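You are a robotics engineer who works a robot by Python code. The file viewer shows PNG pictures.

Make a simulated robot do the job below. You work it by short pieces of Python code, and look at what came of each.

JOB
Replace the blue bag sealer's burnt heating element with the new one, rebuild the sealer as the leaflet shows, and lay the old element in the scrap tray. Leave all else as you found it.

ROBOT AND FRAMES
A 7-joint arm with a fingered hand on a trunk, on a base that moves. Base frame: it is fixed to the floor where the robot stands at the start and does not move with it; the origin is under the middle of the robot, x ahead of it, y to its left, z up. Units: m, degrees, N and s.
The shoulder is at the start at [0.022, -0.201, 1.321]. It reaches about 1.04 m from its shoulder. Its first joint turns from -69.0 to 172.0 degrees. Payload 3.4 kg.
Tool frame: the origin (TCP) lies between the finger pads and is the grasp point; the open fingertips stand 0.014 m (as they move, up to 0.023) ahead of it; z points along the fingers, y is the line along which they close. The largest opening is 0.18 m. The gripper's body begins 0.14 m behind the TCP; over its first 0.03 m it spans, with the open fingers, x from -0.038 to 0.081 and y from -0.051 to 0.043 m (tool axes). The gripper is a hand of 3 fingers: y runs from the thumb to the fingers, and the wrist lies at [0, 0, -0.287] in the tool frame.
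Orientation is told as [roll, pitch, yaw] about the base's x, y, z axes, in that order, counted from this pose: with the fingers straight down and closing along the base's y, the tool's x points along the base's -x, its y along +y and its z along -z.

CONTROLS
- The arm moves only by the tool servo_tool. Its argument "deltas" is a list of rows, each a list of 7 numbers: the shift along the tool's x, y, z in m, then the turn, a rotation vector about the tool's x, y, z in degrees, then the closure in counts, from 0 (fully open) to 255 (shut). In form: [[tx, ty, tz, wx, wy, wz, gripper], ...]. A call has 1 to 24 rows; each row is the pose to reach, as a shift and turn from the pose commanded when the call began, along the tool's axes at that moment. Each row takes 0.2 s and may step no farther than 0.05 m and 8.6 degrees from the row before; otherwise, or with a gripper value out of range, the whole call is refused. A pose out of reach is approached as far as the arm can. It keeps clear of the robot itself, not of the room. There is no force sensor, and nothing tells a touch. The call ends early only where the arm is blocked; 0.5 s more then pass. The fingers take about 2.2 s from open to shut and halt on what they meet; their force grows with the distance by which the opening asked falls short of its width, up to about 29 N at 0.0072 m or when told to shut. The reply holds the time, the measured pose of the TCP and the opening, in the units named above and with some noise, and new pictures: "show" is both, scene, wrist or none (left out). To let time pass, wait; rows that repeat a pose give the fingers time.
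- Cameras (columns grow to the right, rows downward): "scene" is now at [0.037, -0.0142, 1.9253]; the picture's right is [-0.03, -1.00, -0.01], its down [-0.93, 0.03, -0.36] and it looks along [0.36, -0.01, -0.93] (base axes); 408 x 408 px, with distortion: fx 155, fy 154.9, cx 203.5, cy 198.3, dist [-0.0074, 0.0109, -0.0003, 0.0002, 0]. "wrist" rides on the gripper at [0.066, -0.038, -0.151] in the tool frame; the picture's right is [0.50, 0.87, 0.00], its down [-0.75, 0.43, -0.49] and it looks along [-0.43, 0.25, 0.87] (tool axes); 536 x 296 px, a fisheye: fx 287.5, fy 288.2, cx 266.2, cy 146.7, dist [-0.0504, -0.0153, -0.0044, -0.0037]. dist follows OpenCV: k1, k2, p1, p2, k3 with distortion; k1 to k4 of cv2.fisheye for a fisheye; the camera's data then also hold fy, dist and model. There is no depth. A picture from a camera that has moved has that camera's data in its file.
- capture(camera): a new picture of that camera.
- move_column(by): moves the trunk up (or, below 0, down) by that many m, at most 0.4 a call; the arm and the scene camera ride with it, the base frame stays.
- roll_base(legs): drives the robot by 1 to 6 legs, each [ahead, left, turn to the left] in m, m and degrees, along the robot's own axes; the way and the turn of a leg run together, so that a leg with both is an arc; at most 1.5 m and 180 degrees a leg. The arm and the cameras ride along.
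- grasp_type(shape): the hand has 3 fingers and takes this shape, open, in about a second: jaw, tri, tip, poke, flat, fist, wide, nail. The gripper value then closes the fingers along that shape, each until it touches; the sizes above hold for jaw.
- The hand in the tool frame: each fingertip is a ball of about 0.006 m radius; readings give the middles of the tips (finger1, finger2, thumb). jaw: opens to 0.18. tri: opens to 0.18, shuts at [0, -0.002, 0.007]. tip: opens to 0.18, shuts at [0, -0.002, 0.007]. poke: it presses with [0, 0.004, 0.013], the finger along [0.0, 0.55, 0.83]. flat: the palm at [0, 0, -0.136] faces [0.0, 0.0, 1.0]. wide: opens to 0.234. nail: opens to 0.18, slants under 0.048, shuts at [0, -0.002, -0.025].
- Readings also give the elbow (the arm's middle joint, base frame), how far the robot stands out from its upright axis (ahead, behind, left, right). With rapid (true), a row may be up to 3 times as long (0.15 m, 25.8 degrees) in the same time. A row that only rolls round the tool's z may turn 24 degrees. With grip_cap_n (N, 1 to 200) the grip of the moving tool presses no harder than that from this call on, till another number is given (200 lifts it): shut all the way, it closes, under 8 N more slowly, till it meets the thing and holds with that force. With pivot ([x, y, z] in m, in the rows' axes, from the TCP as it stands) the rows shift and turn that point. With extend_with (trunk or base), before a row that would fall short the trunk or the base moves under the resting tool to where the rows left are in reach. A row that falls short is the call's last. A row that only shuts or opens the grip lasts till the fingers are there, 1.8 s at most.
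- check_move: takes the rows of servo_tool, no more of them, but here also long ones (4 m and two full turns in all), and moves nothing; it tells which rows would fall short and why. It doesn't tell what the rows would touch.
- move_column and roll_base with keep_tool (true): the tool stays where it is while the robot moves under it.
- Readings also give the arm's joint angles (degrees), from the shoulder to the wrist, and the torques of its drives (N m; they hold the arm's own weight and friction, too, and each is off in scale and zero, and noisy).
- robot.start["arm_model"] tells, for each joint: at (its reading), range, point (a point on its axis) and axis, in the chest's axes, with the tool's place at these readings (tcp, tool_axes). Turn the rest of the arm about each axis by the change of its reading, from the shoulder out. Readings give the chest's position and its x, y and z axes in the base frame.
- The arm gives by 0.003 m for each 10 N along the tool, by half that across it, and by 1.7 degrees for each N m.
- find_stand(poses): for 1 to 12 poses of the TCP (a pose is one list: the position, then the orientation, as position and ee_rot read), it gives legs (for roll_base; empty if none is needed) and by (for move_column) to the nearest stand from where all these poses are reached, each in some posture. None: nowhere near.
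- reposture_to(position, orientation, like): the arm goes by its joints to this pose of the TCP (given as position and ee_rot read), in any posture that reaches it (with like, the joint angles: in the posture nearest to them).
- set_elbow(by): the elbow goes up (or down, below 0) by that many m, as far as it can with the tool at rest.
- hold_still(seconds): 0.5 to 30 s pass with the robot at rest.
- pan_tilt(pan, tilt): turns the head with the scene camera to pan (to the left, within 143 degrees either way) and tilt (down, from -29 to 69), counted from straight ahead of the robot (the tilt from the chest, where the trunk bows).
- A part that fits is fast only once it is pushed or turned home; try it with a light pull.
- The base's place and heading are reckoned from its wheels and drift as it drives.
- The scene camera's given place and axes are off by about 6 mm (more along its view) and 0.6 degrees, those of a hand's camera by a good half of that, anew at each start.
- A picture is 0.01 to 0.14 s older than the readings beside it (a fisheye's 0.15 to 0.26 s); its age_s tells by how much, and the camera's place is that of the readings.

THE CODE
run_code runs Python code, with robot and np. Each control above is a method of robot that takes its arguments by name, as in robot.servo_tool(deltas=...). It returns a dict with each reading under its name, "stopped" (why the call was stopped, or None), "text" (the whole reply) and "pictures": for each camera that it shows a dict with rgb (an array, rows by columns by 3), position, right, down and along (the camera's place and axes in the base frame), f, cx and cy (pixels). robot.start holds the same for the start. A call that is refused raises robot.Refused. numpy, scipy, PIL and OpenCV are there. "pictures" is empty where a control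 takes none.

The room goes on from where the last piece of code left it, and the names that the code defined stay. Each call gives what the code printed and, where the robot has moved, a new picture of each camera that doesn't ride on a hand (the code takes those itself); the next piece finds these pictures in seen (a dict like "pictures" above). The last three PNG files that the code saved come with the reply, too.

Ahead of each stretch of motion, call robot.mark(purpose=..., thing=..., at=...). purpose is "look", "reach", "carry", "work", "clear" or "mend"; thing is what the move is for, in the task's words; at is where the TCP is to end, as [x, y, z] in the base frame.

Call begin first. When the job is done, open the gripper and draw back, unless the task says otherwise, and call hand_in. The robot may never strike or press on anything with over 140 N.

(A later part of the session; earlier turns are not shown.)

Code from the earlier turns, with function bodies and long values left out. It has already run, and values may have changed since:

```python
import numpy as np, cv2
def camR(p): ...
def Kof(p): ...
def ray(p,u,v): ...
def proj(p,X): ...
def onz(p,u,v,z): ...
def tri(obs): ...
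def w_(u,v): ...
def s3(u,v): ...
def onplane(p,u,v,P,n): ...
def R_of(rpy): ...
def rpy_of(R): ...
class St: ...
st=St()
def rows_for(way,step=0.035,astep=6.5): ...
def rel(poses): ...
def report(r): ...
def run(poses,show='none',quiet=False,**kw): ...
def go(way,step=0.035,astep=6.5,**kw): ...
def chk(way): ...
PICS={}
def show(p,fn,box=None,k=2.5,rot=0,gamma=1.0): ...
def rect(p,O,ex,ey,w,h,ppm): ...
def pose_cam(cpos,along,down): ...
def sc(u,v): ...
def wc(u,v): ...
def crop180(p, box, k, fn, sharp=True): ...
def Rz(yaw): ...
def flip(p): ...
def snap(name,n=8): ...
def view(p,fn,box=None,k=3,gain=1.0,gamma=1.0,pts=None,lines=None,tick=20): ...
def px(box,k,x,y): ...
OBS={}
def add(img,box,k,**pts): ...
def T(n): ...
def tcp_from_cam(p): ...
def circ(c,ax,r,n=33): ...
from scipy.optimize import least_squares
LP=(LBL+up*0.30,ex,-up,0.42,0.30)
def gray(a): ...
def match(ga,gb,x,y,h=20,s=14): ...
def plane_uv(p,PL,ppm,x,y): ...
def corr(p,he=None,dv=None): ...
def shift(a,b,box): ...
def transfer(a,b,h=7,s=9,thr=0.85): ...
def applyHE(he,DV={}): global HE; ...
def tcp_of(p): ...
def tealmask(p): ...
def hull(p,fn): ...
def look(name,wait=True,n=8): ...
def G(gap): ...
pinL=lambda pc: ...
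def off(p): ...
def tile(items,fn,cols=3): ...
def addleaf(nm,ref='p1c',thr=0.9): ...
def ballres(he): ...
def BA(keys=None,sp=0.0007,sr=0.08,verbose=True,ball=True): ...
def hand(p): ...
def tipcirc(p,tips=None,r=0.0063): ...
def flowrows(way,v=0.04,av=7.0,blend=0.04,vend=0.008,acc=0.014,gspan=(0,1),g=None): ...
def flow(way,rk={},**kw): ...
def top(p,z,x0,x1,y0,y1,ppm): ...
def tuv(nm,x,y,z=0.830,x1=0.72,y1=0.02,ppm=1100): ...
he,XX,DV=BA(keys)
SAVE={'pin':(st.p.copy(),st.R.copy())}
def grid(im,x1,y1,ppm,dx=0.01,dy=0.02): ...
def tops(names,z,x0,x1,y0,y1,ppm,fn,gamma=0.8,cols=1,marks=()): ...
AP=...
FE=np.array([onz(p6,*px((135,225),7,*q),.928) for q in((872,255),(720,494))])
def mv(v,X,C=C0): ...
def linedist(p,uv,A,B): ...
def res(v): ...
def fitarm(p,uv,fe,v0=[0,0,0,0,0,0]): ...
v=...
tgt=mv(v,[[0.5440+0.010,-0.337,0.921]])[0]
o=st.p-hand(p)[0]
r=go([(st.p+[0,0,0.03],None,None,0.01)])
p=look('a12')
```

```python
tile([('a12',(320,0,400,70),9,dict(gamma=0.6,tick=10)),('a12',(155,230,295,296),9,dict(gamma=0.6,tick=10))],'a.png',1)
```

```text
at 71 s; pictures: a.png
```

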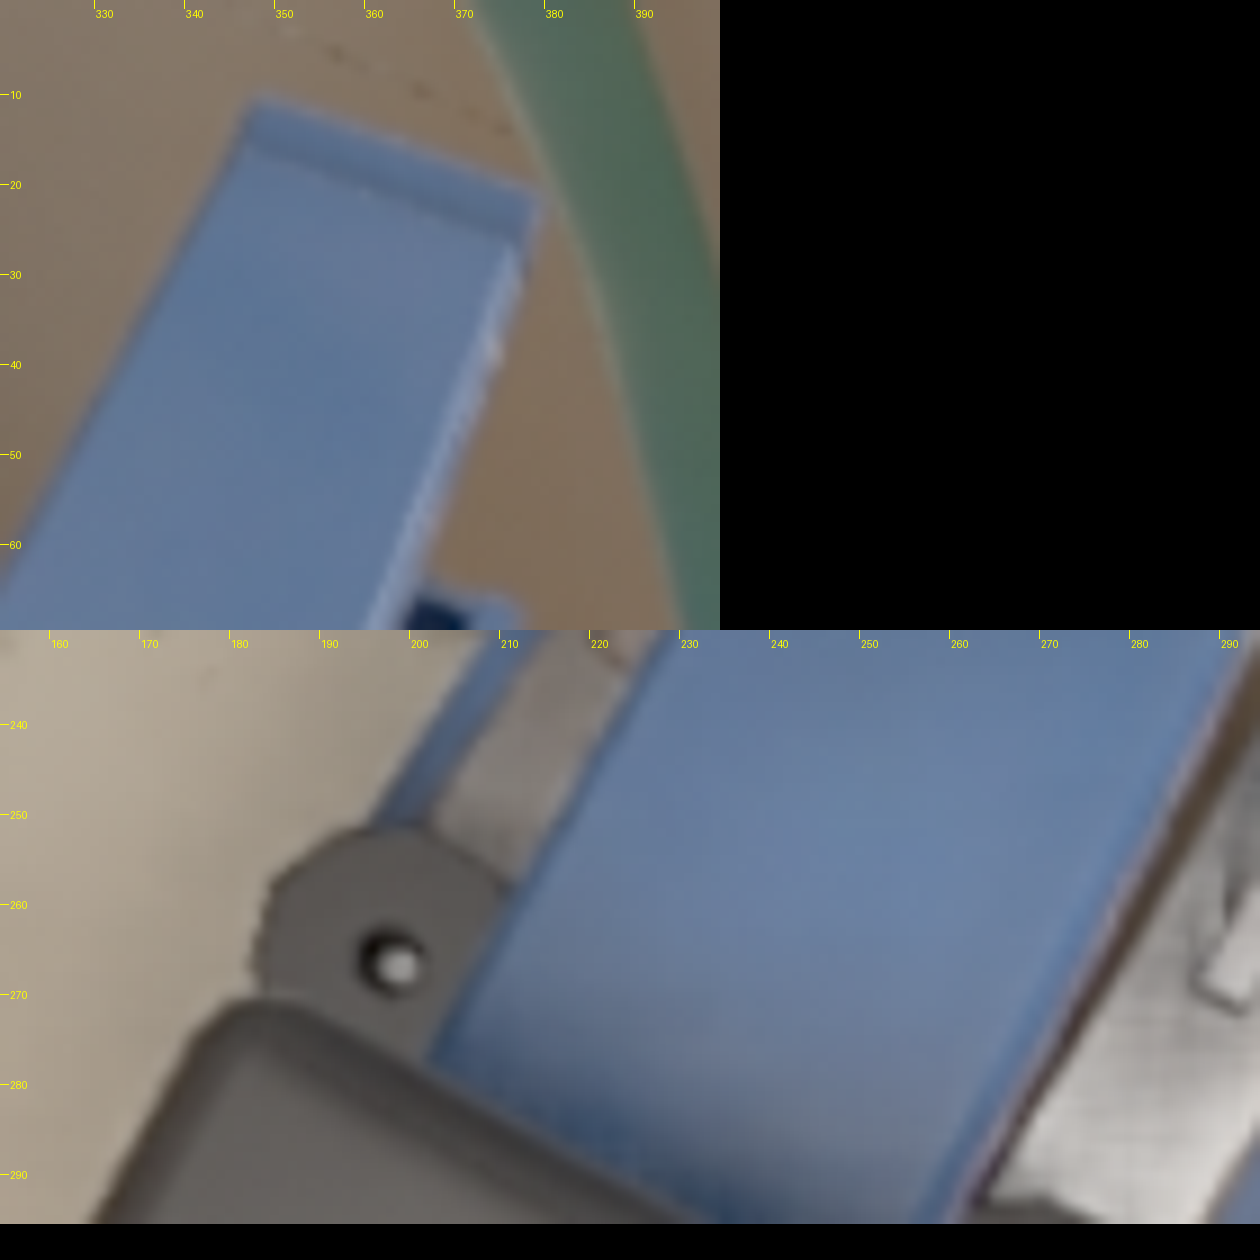

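```python
p=PICS['a12']
v=fitarm(p,[px((320,0),9,240,138),px((320,0),9,515,245),px((155,230),9,245,998-630),px((155,230),9,425,1065-630)],[px((155,230),9,1200,700-630),px((155,230),9,940,1190-630)],[0,0,.04,0,0,0])
P,R=hand(p);print('beam centre rel hand',mv(v,[[0.5437,-0.337,0.9195]])[0]-P,'hub',mv(v,[[0.5437,-0.51,0.918]])[0]-P,'tip',mv(v,[[0.5437,-0.206,0.911]])[0]-P)
yawA=np.degrees(v[5]);psi=-90-3.3-yawA;print(psi)
r=flow([([0.556,-0.30,0.975],None),([0.578,0.10,0.965],Rz(psi)),([0.580,0.162,0.90],Rz(psi))],v=0.035,acc=0.008,vend=0.006)
p=look('a13');view('a13','a.png',gamma=0.8)
```

```text
arm shift [-0.0021 -0.0039  0.0495] rot [-2.1733  0.4481  2.7974] res [-0.2  0.   0.3 -0.1  0.8 -0.7 -0.7  1.  -0.4  0.   0.2]
beam centre rel hand [-0.0137  0.0014  0.0007] hub [-0.0052 -0.1713  0.0057] tip [-0.0201  0.1318 -0.0128]
-96.0973973259659
t 75.2 pos [0.5799, 0.1606, 0.9] rot [0.0, 0.1, -95.9] gap 0.0318 stopped None | err mm [-0.1 -1.4  0. ] elbow [0.3811, -0.1531, 1.1889] q [69.8, -2.6, -82.0, 72.7, 67.4, -91.9, 79.4]
a13 tcp(cam) [0.5787 0.1592 0.9005] [ -0.01   0.23 -95.89] cmd [0.58  0.162 0.9  ] read [0.5801, 0.1604, 0.9001] gap 0.0318 tips [[0.0055, 0.0048, 0.0079], [0.0002, 0.006, 0.0032], [0.0004, -0.033, 0.0052]]
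at 76 s; pictures: scene, a.png
```

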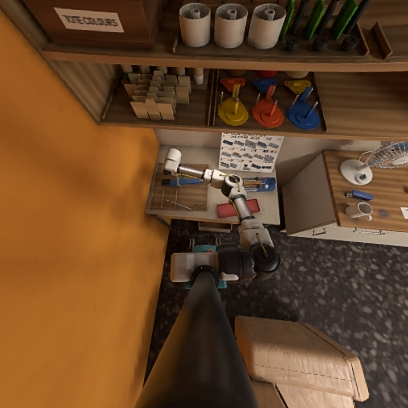

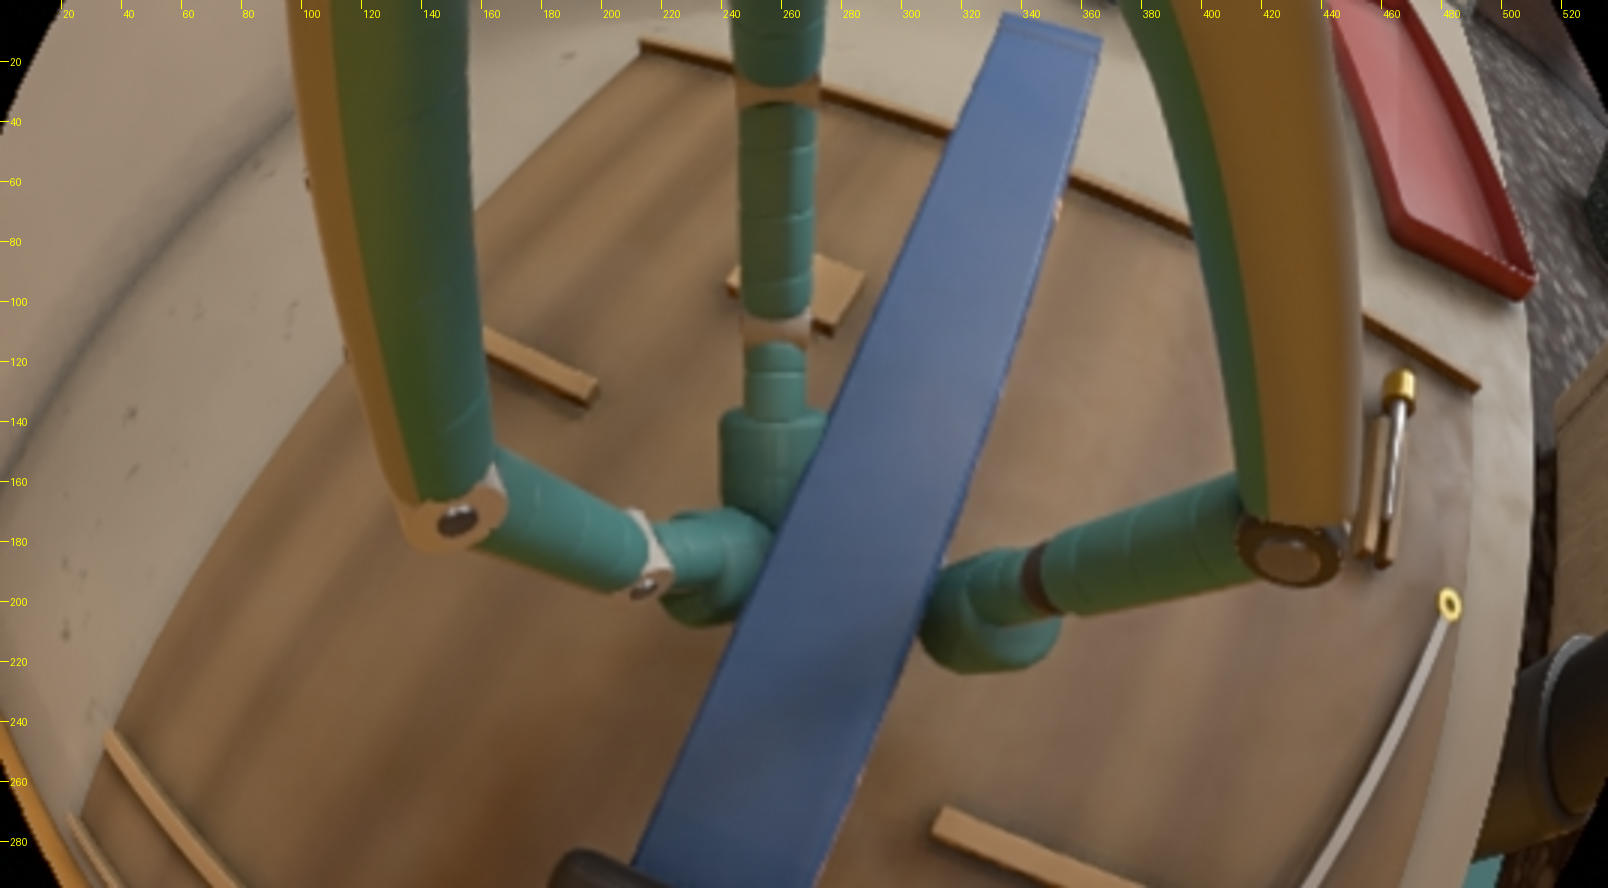

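```python
tile([('a13',(305,0,385,70),9,dict(gamma=0.6,tick=10)),('a13',(165,230,305,296),9,dict(gamma=0.6,tick=10))],'a.png',1)
tops(['a13'],0.842,0.33,0.80,-0.08,0.38,2400,'b.png')
```

```text
at 76 s; pictures: a.png, b.png
```

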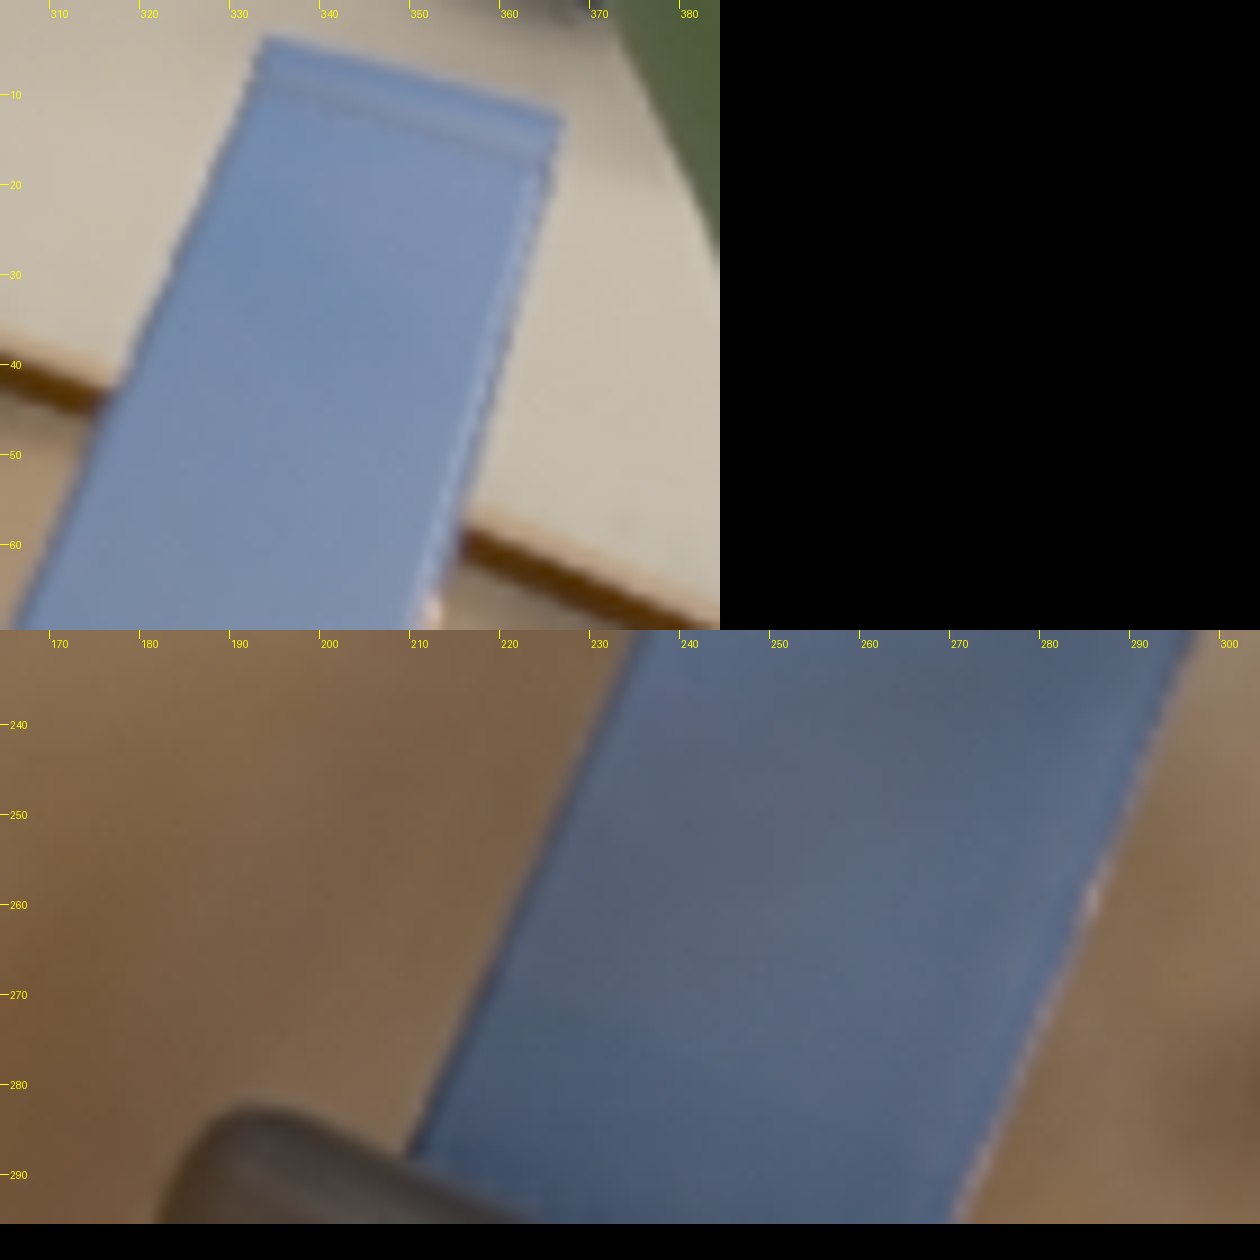

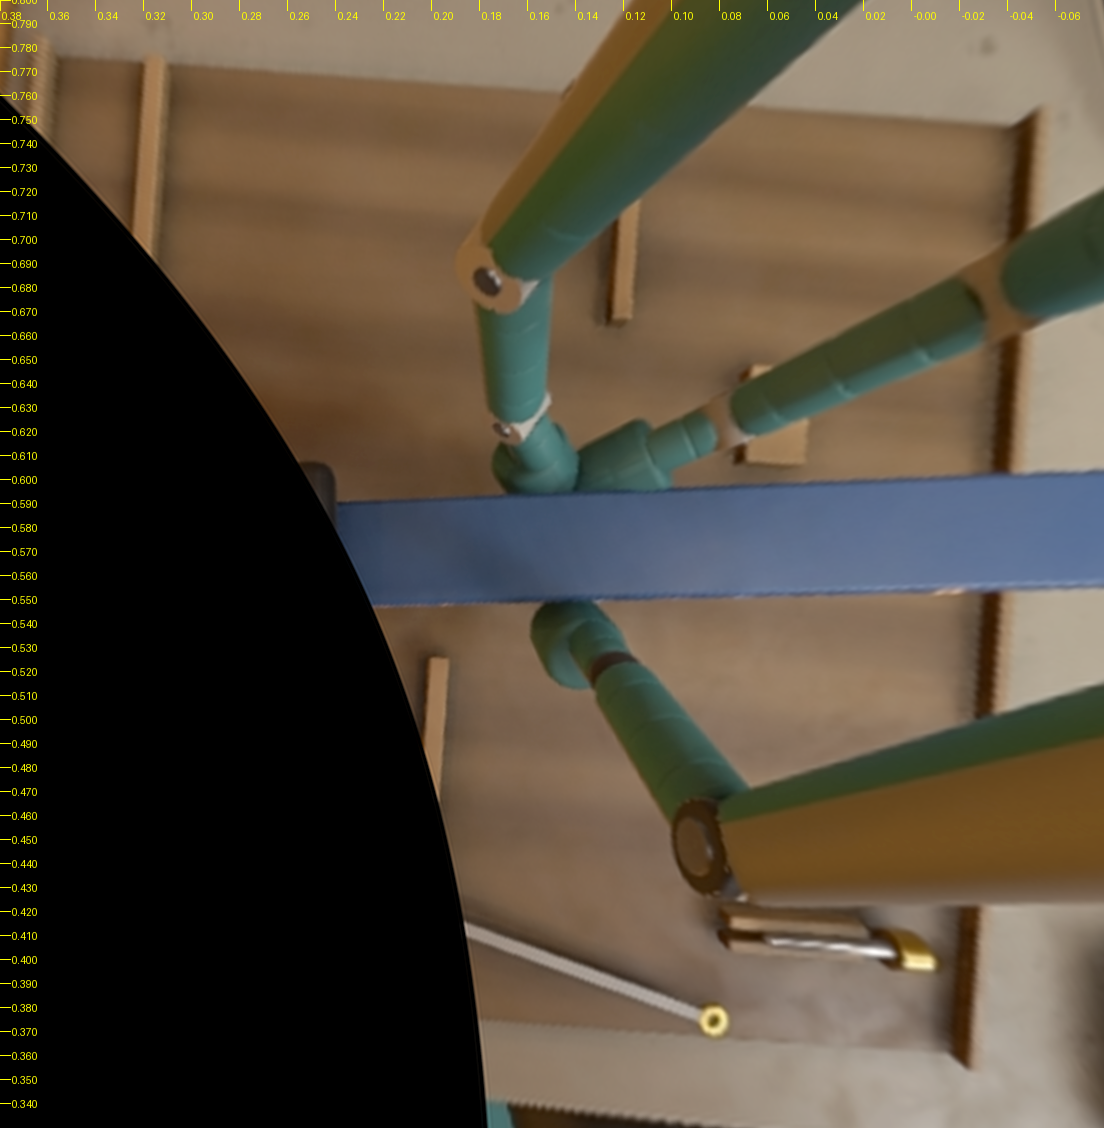

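```python
p=PICS['a13']
v=fitarm(p,[px((305,0),9,250,78),px((305,0),9,545,165),px((165,230),9,245,1103-630),px((165,230),9,403,1158-630)],[px((165,230),9,1165,700-630),px((165,230),9,955,1200-630)],[0.02,0.5,-.02,0,0,0])
P,R=hand(p);print('beam centre rel hand',mv(v,[[0.5437,-0.337,0.9195]])[0]-P,'hub',mv(v,[[0.5437,-0.51,0.918]])[0]-P,'tip',mv(v,[[0.5437,-0.206,0.911]])[0]-P)
r=flow([([0.582,0.172,0.875],Rz(-98)),([0.582,0.173,0.8535],Rz(-98.5))],v=0.012,acc=0.008,vend=0.003)
p=look('a14');view('a14','a.png',gamma=0.8);print(st.last['joint torques'],PICS['a13']['read']['joint torques'])
```

```text
arm shift [ 0.0213  0.5001 -0.016 ] rot [-2.9998 -0.135   1.6218] res [ 0.4 -0.3 -0.3  0.3 -0.3 -0.1  0.4  0.1 -0.2  0.1 -0. ]
beam centre rel hand [-0.014   0.0039  0.0022] hub [-0.0091 -0.1689  0.0098] tip [-0.0177  0.1342 -0.0131]
t 77.3 pos [0.5835, 0.1739, 0.8573] rot [0.0, 0.0, -98.5] gap 0.0319 stopped None | err mm [1.5 0.9 3.8] elbow [0.3704, -0.1273, 1.1722] q [66.9, -6.3, -83.6, 64.9, 64.9, -87.9, 78.9]
a14 tcp(cam) [0.5825 0.1723 0.8575] [ -0.17   0.14 -98.36] cmd [0.582  0.173  0.8535] read [0.5836, 0.174, 0.8573] gap 0.0319 tips [[0.0055, 0.0048, 0.0079], [0.0003, 0.006, 0.0017], [0.0004, -0.033, 0.0052]]
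[21.04, -4.95, 6.22, 1.5, -0.6, 0.71, 0.05] [25.68, -3.45, 9.57, 2.81, -1.03, -0.05, -0.02]
at 78 s; pictures: scene, a.png
```

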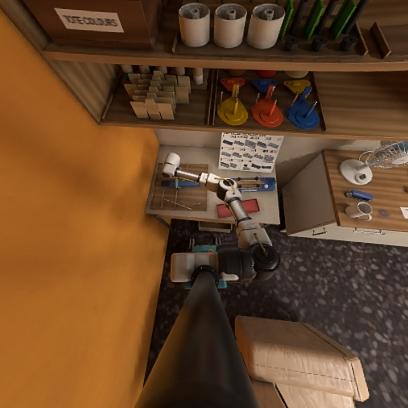

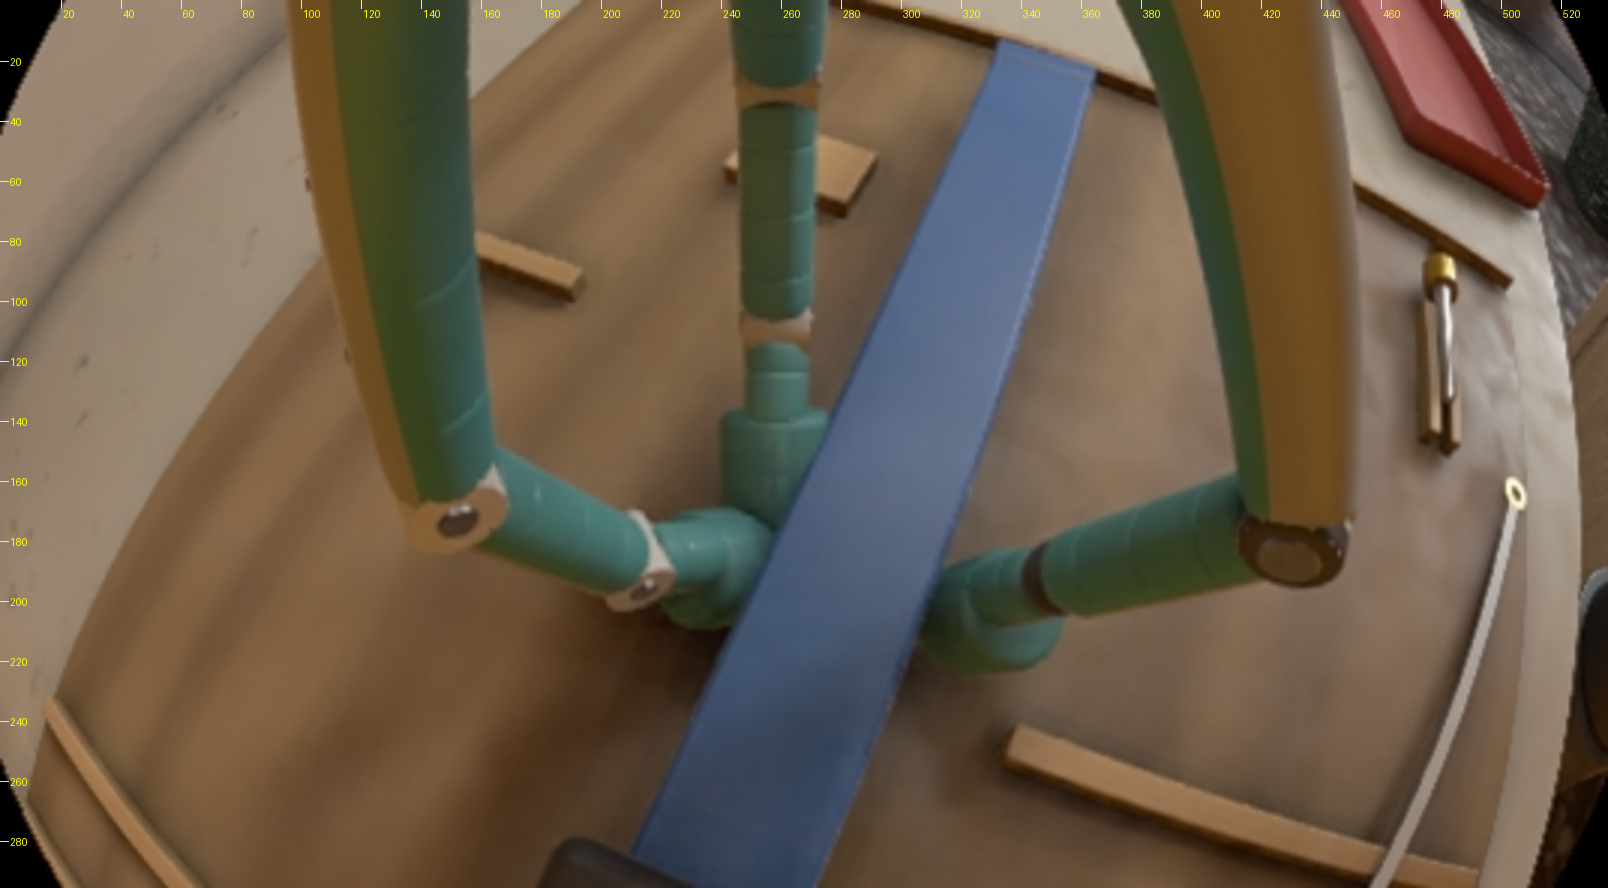

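```python
robot.mark(purpose='clear',thing='sealer arm',at=[0.582,0.173,0.93])
r=go([(st.p+[0,0,0.003],None,None)])
r=go([(None,None,G(0.066))])
p=look('a15');view('a15','a.png',gamma=0.8)
SAVE['arm_rest']=(st.p.copy(),st.R.copy())
```

```text
t 78.6 pos [0.5833, 0.1737, 0.8576] rot [-0.1, 0.0, -98.6] gap 0.032 stopped None | err mm [1.3 0.7 1.1] elbow [0.371, -0.1271, 1.1716] q [66.9, -6.2, -83.5, 65.2, 64.9, -88.1, 79.1]
t 80.8 pos [0.5823, 0.1723, 0.8565] rot [-0.1, -0.1, -98.6] gap 0.067 stopped None | err mm [ 0.3 -0.7  0. ] elbow [0.3691, -0.1282, 1.1717] q [66.8, -6.1, -83.6, 65.3, 64.9, -88.1, 79.2]
a15 tcp(cam) [0.5823 0.172  0.8558] [ -0.14  -0.1  -98.59] cmd [0.582  0.173  0.8565] read [0.5823, 0.1724, 0.8565] gap 0.0669 tips [[0.0342, 0.0198, 0.0069], [-0.0338, 0.0197, 0.0074], [0.0009, -0.0395, 0.0067]]
at 81 s; pictures: scene, a.png
```

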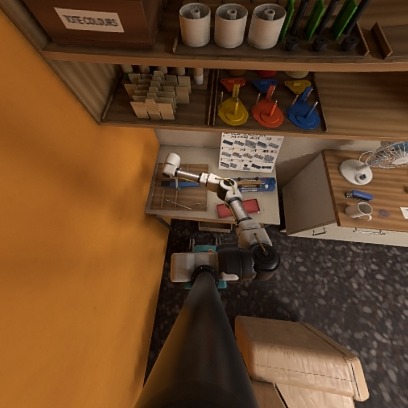

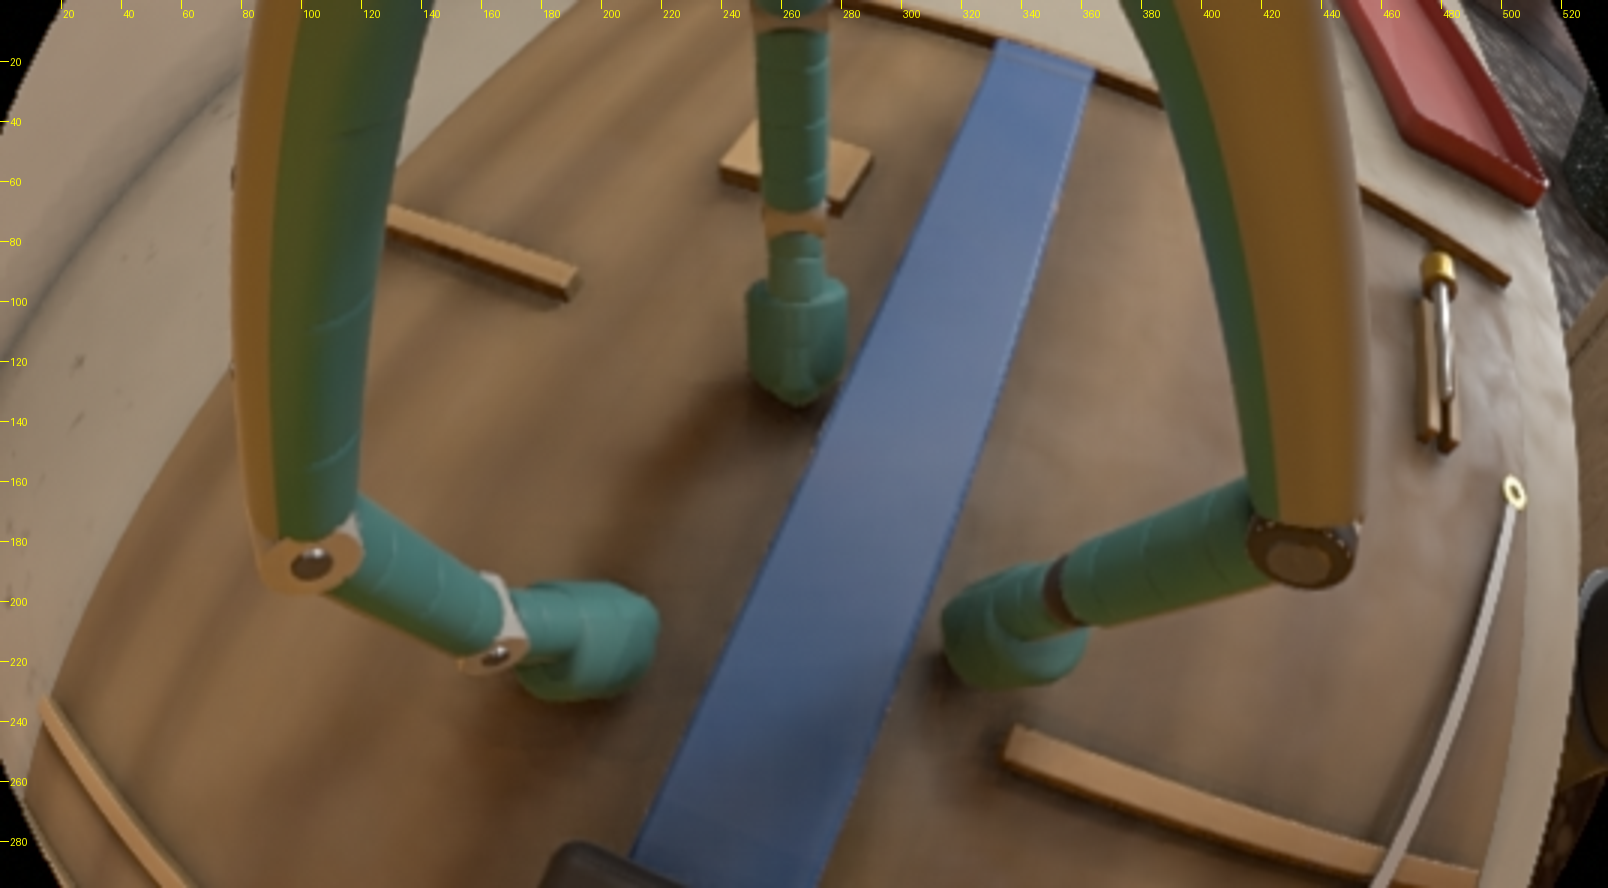

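```python
robot.mark(purpose='reach',thing='front left thumb nut',at=[0.5126,-0.271,0.907])
r=flow([(st.p+[0,0,0.07],None),([0.53,-0.12,0.985],Rz(-90)),([0.514,-0.27,0.975],Rz(-90)),([0.514,-0.27,0.95],Rz(-90))],g=G(0.042),gspan=(0.15,0.7))
p=look('n1');view('n1','a.png',gamma=0.8)
```

```text
t 85.0 pos [0.5141, -0.2689, 0.9512] rot [0.2, 0.1, -90.2] gap 0.041 stopped None | err mm [0.1 1.1 1.2] elbow [0.2346, -0.5079, 1.2237] q [63.2, 57.2, -69.6, 117.3, 75.5, -94.0, 57.1]
n1 tcp(cam) [ 0.5137 -0.2714  0.9504] [  0.14   0.04 -90.13] cmd [ 0.514 -0.27   0.95 ] read [0.5141, -0.2685, 0.9512] gap 0.041 tips [[0.0224, 0.0136, 0.0071], [-0.0242, 0.0122, 0.0079], [-0.0001, -0.0269, 0.007]]
at 85 s; pictures: scene, a.png
```

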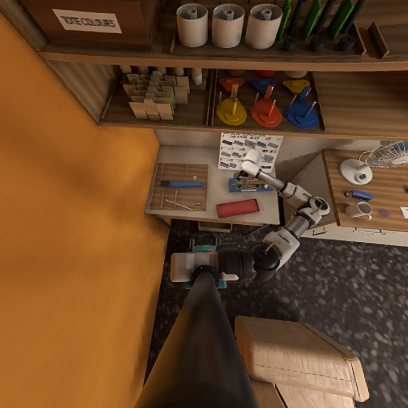

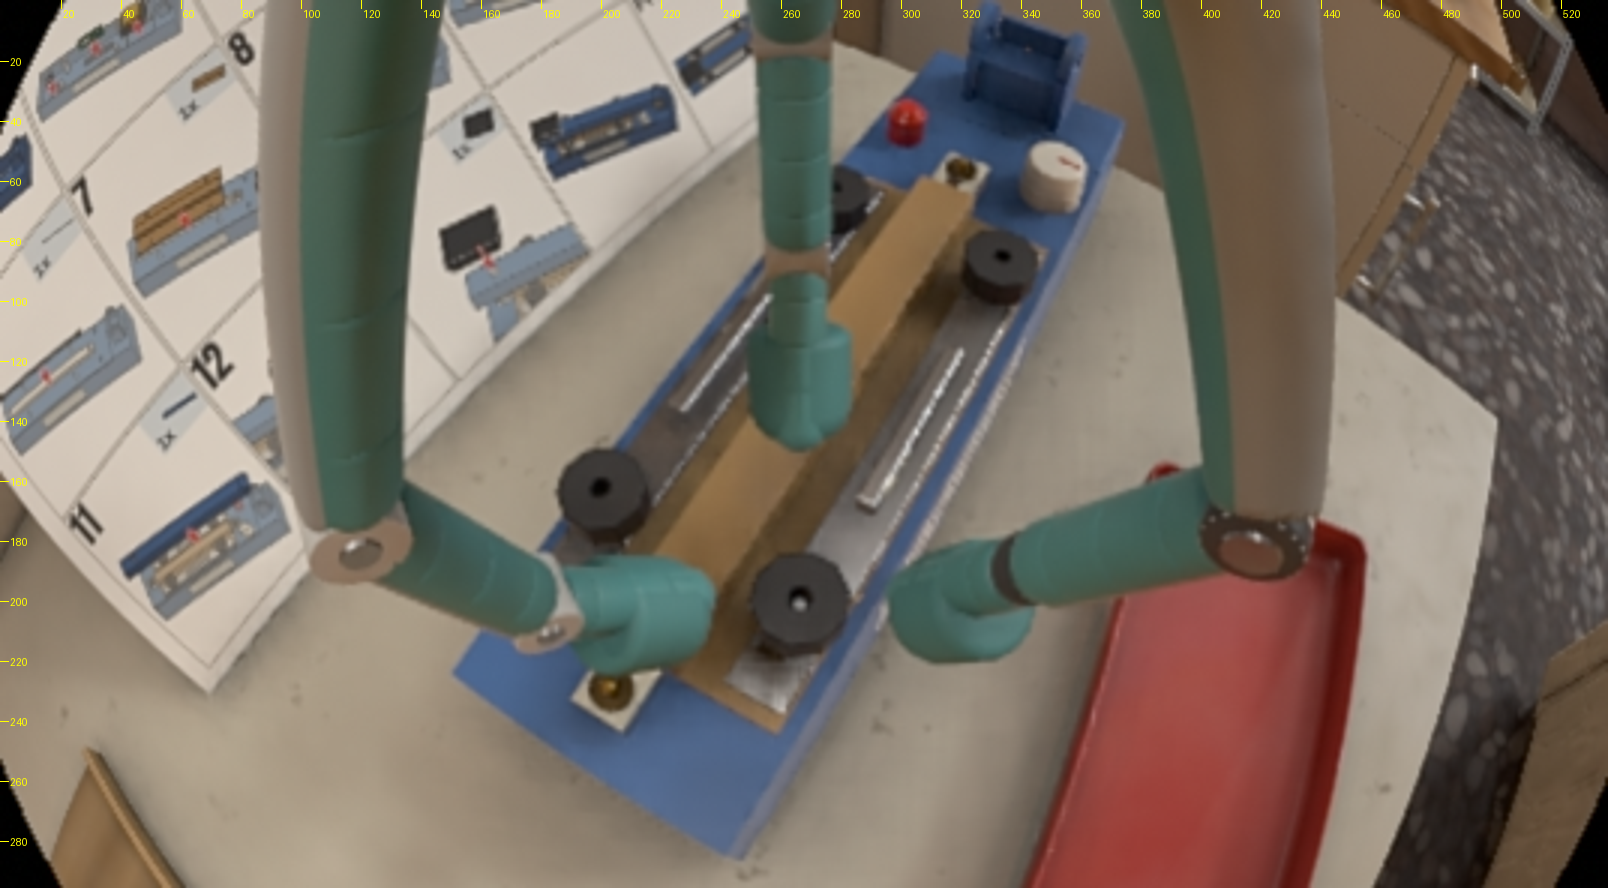

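```python
view('n1','a.png',(140,130,310,296),8,gamma=0.7,tick=10)
view('n1','b.png',(260,0,390,130),10,gamma=0.7,tick=10)
tops(['n1','n1'],[0.886,0.899],0.485,0.60,-0.55,-0.19,4000,'c.png')
```

```text
at 85 s; pictures: a.png, b.png, c.png
```

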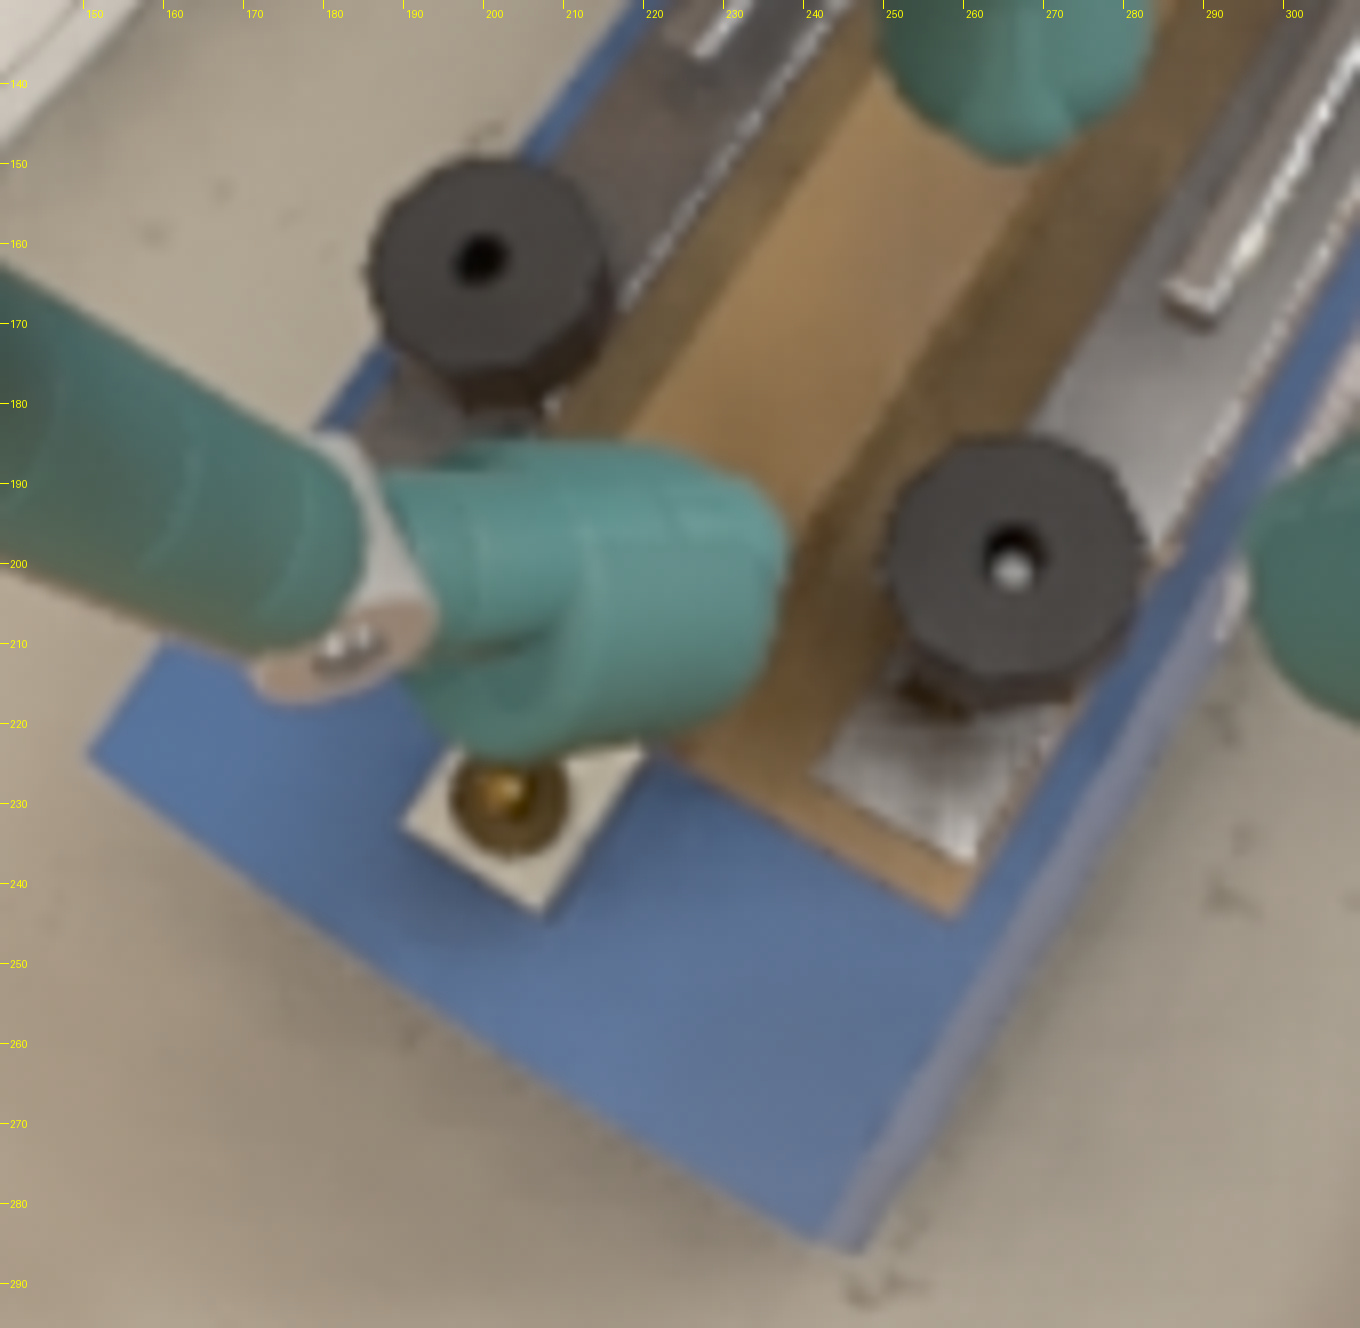

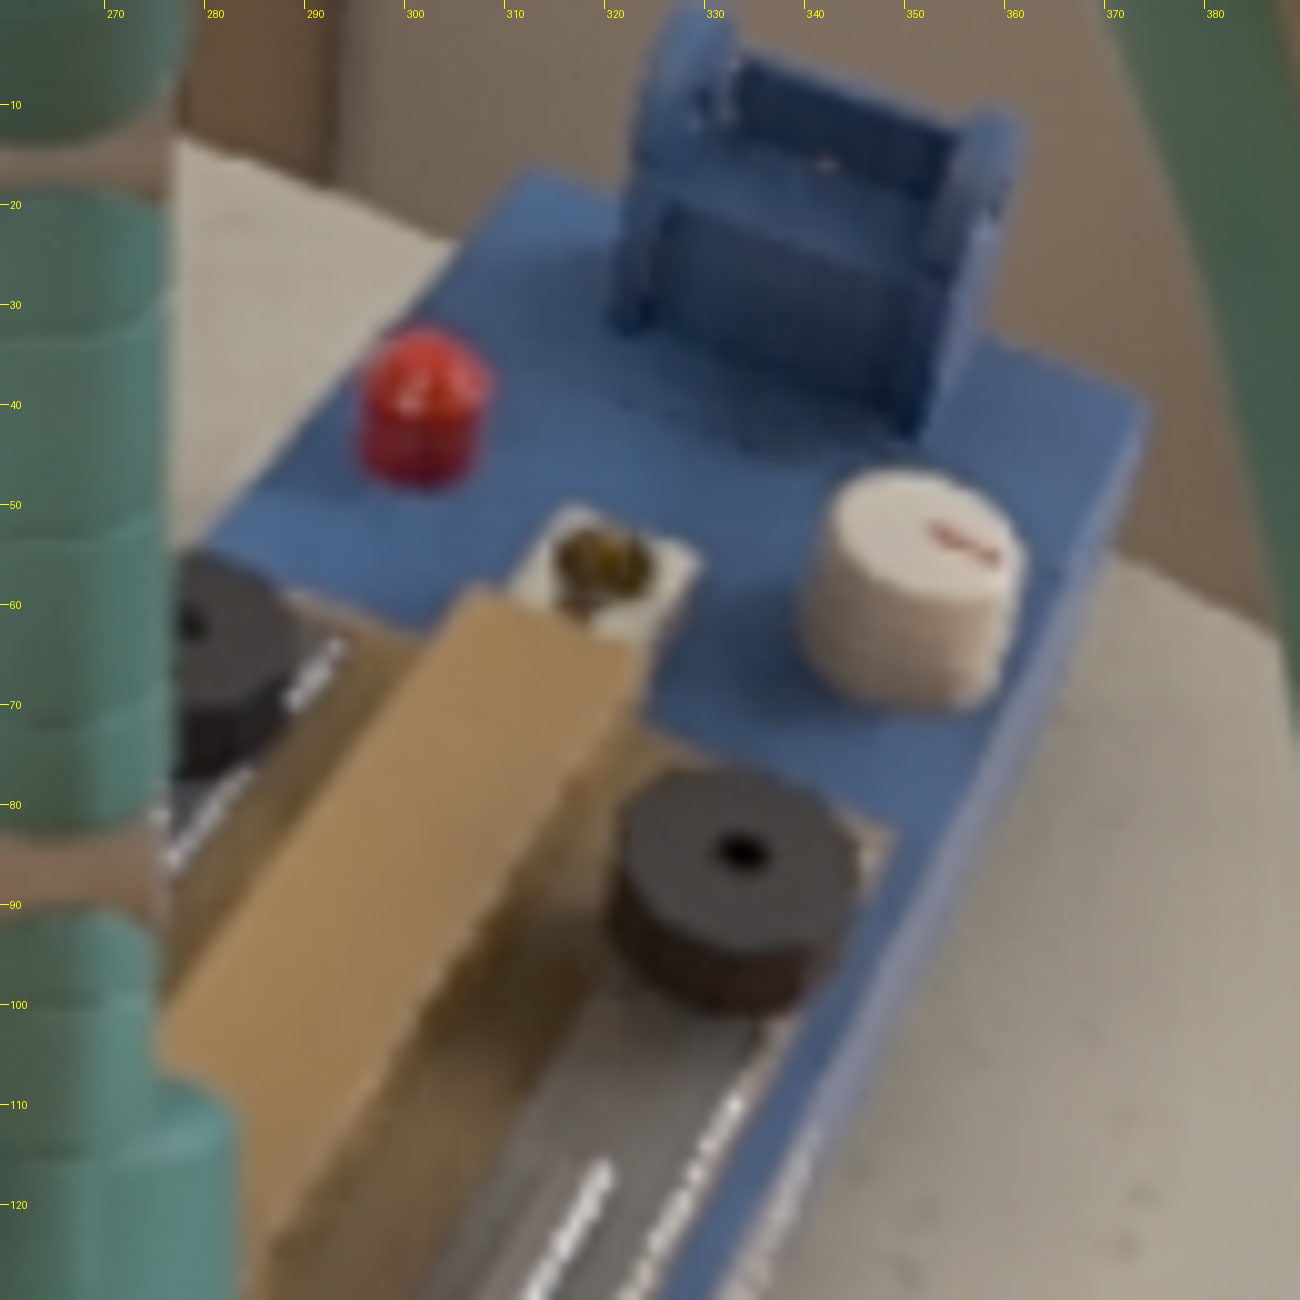

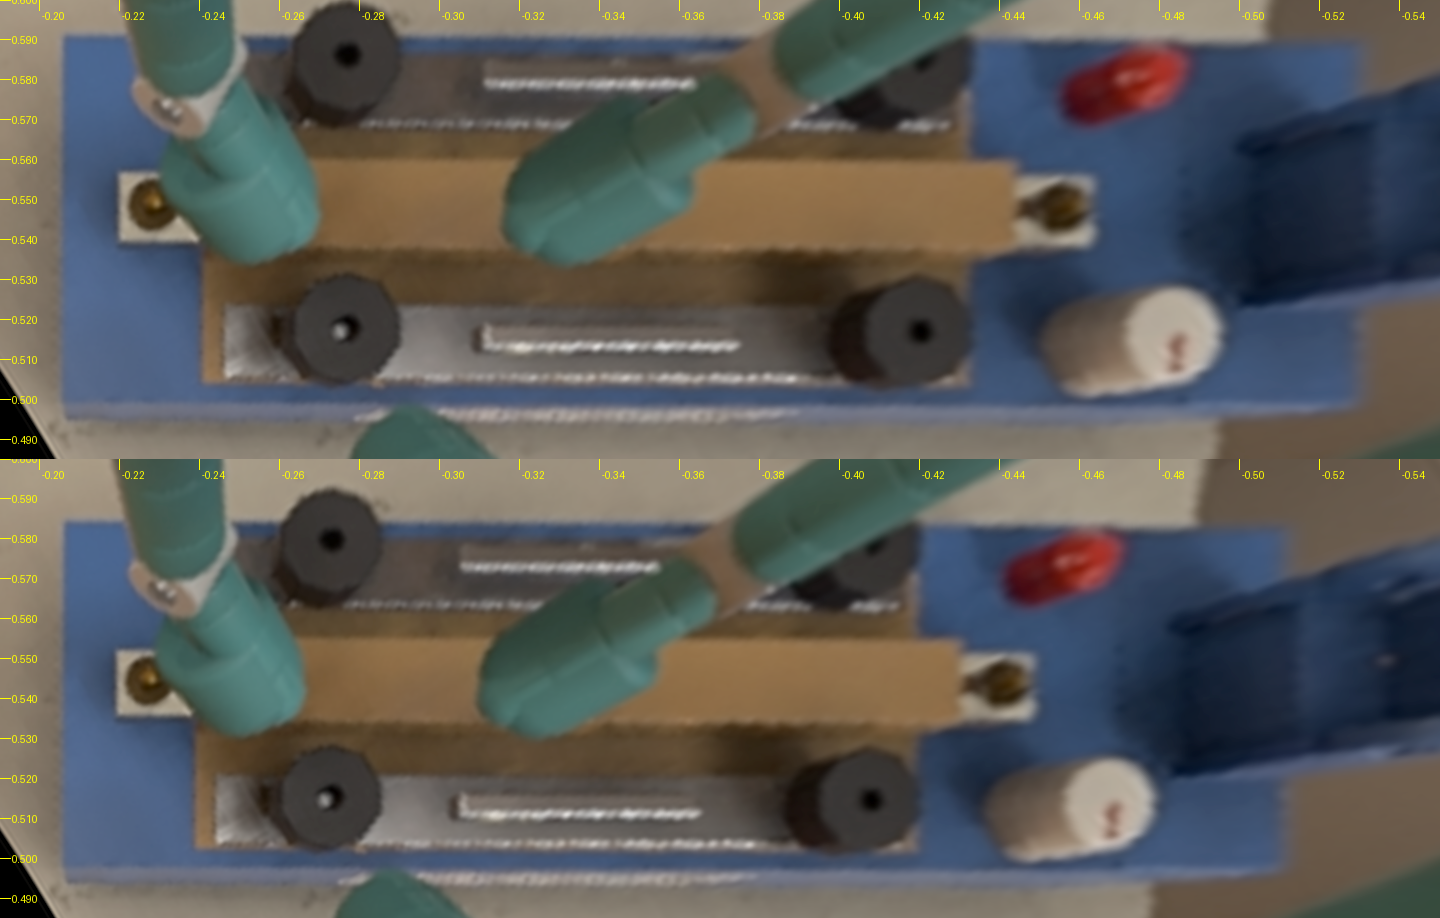

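```python
LM={}
LN=np.cross(LP[1],LP[2])
def patch(p,X,e1,e2,half,ppm):
    n=int(round(half*ppm));g=np.arange(-n,n+1)/ppm;xs,ys=np.meshgrid(g,g)
    uv=proj(p,X+xs.reshape(-1,1)*e1+ys.reshape(-1,1)*e2).reshape(*xs.shape,2).astype(np.float32)
    if uv[...,0].min()<12 or uv[...,0].max()>523 or uv[...,1].min()<0 or uv[...,1].max()>295: return None
    return cv2.GaussianBlur(cv2.remap(p['rgb'].astype(np.float32),uv[...,0],uv[...,1],cv2.INTER_CUBIC),(0,0),ppm*0.0006)
def track(p,l,ref,search=0.004,ppm=2500):
    X=l['X'];e1,e2=l['e'];nrm=np.cross(e1,e2)
    if (X-p['position'])@p['along']<0.05: return None
    Xr=onplane(PICS[ref],*l['obs'][ref],X,nrm)
    a=patch(PICS[ref],Xr,e1,e2,l['h'],ppm);b=patch(p,X,e1,e2,l['h']+search,ppm)
    if a is None or b is None: return None
    m=cv2.matchTemplate(b,a,cv2.TM_CCOEFF_NORMED);j,i=np.unravel_index(m.argmax(),m.shape);s=(m.shape[0]-1)//2
    if not(0<i<2*s and 0<j<2*s): return None
    dx=(m[j,i-1]-m[j,i+1])/(2*(m[j,i-1]-2*m[j,i]+m[j,i+1]));dy=(m[j-1,i]-m[j+1,i])/(2*(m[j-1,i]-2*m[j,i]+m[j+1,i]))
    return tuple(proj(p,X+e1*(i-s+dx)/ppm+e2*(j-s+dy)/ppm)[0]),m[j,i]
def findLM(nm,thr=0.9,search=0.004,keys=None):
    p=PICS[nm];out={}
    for k in (keys or LM):
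        l=LM[k];d=l['X']-p['position'];d/=np.linalg.norm(d)
        refs=[r for r in l['obs'] if r!=nm]
        if not refs: continue
        ref=max(refs,key=lambda r:d@(l['X']-PICS[r]['position'])/np.linalg.norm(l['X']-PICS[r]['position']))
        t=track(p,l,ref,search)
        if t and t[1]>thr: out[k]=t[0]
    return out
EH=(np.array([1.,0,0]),np.array([0,1.,0]))
def newLM(k,nm,uv,z,h):
    LM[k]=dict(X=onz(PICS[nm],*uv,z),e=EH,h=h,obs={nm:tuple(uv)})
def autoLM(nm,PL,ppm,tag,n,h,valid=None,q=0.03,dist=25):
    im=rect(PICS[nm],*PL,ppm);g=gray(im);f=im.astype(float)
    bad=((im.sum(2)==0)|((f[...,1]-f[...,0]>6))|(f[...,2]-f[...,0]>20 if valid else False)|((f[...,0]-f[...,1]>45) if valid else False)|((f.mean(2)<85) if valid else False)).astype(np.uint8)
    k=int(h*ppm*2+8);mask=(1-cv2.dilate(bad,np.ones((k,k),np.uint8)))*255;c=0
    pts=cv2.goodFeaturesToTrack(g,n,q,dist,mask=mask.astype(np.uint8),blockSize=9)
    for x,y in (pts[:,0] if pts is not None else []):
        X=PL[0]+PL[1]*(x+.5)/ppm+PL[2]*(y+.5)/ppm
        if valid and not valid(X): continue
        if any(np.linalg.norm(l['X']-X)<0.015 for l in LM.values()): continue
        LM[f'{tag}{nm}_{int(x)}_{int(y)}']=dict(X=X,e=(PL[1],PL[2]),h=h,obs={nm:tuple(proj(PICS[nm],X)[0])});c+=1
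    return c
LBL,LBR=XX['LBL'],XX['LBR'];ex=(LBR-LBL)/np.linalg.norm(LBR-LBL);up=XX['k4']-LBL;up-=ex*(up@ex);up/=np.linalg.norm(up)
LP2=(LBL+up*0.22,ex,-up,0.42,0.215)
print([autoLM(n,LP2,1600,'L',22,0.010,dist=40) for n in('n1','a1','p2b')])
ZT=0.8345
TP=(np.array([0.70,-0.04,ZT]),np.array([0,-1.,0]),np.array([-1.,0,0]),0.52,0.42)
okT=lambda X:(X[0]<0.64 and X[0]>0.30 and X[1]>-0.52 and not(0.47<X[0]<0.60 and X[1]<-0.19))
print([autoLM(n,TP,1600,'T',25,0.007,okT,q=0.02) for n in('n1','a1','b1','p8')])
newLM('dBL','n1',px((140,130),8,86,753),0.886,0.006);newLM('dFL','n1',px((140,130),8,812,1243),0.886,0.005)
newLM('dFR','a1',proj(PICS['a1'],XX['bFR'])[0],0.886,0.005);newLM('dBR','a1',proj(PICS['a1'],XX['bBR'])[0],0.886,0.005)
newLM('mark','p1c',OBS['wmark']['p1c'],0.9043,0.006)
newLM('anvBL','n1',px((140,130),8,401,823),0.8975,0.003);newLM('anvFL','n1',px((140,130),8,539,914),0.8975,0.003)
for nm in('a1','a9','a5','a12','n1','p1c','p2b','p4','p8','s1','w0','b1','b2'):
    f=findLM(nm,0.88)
    for k,uv in f.items(): LM[k]['obs'].setdefault(nm,uv)
    print(nm,len(f),sum(k[0]=='T' for k in f),[k for k in f if k[0] not in 'LT'])
```

```text
[14, 7, 5]
[5, 7, 15, 1]
a1 8 2 []
a9 19 8 ['dFR']
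a5 15 8 ['dFR']
a12 18 10 ['dFR']
n1 12 4 []
p1c 7 0 []
p2b 7 0 ['mark']
p4 8 0 ['mark']
p8 3 0 []
s1 16 0 ['mark']
w0 11 4 []
b1 7 0 []
b2 16 11 []
at 85 s; pictures: none, as the robot has not moved
```

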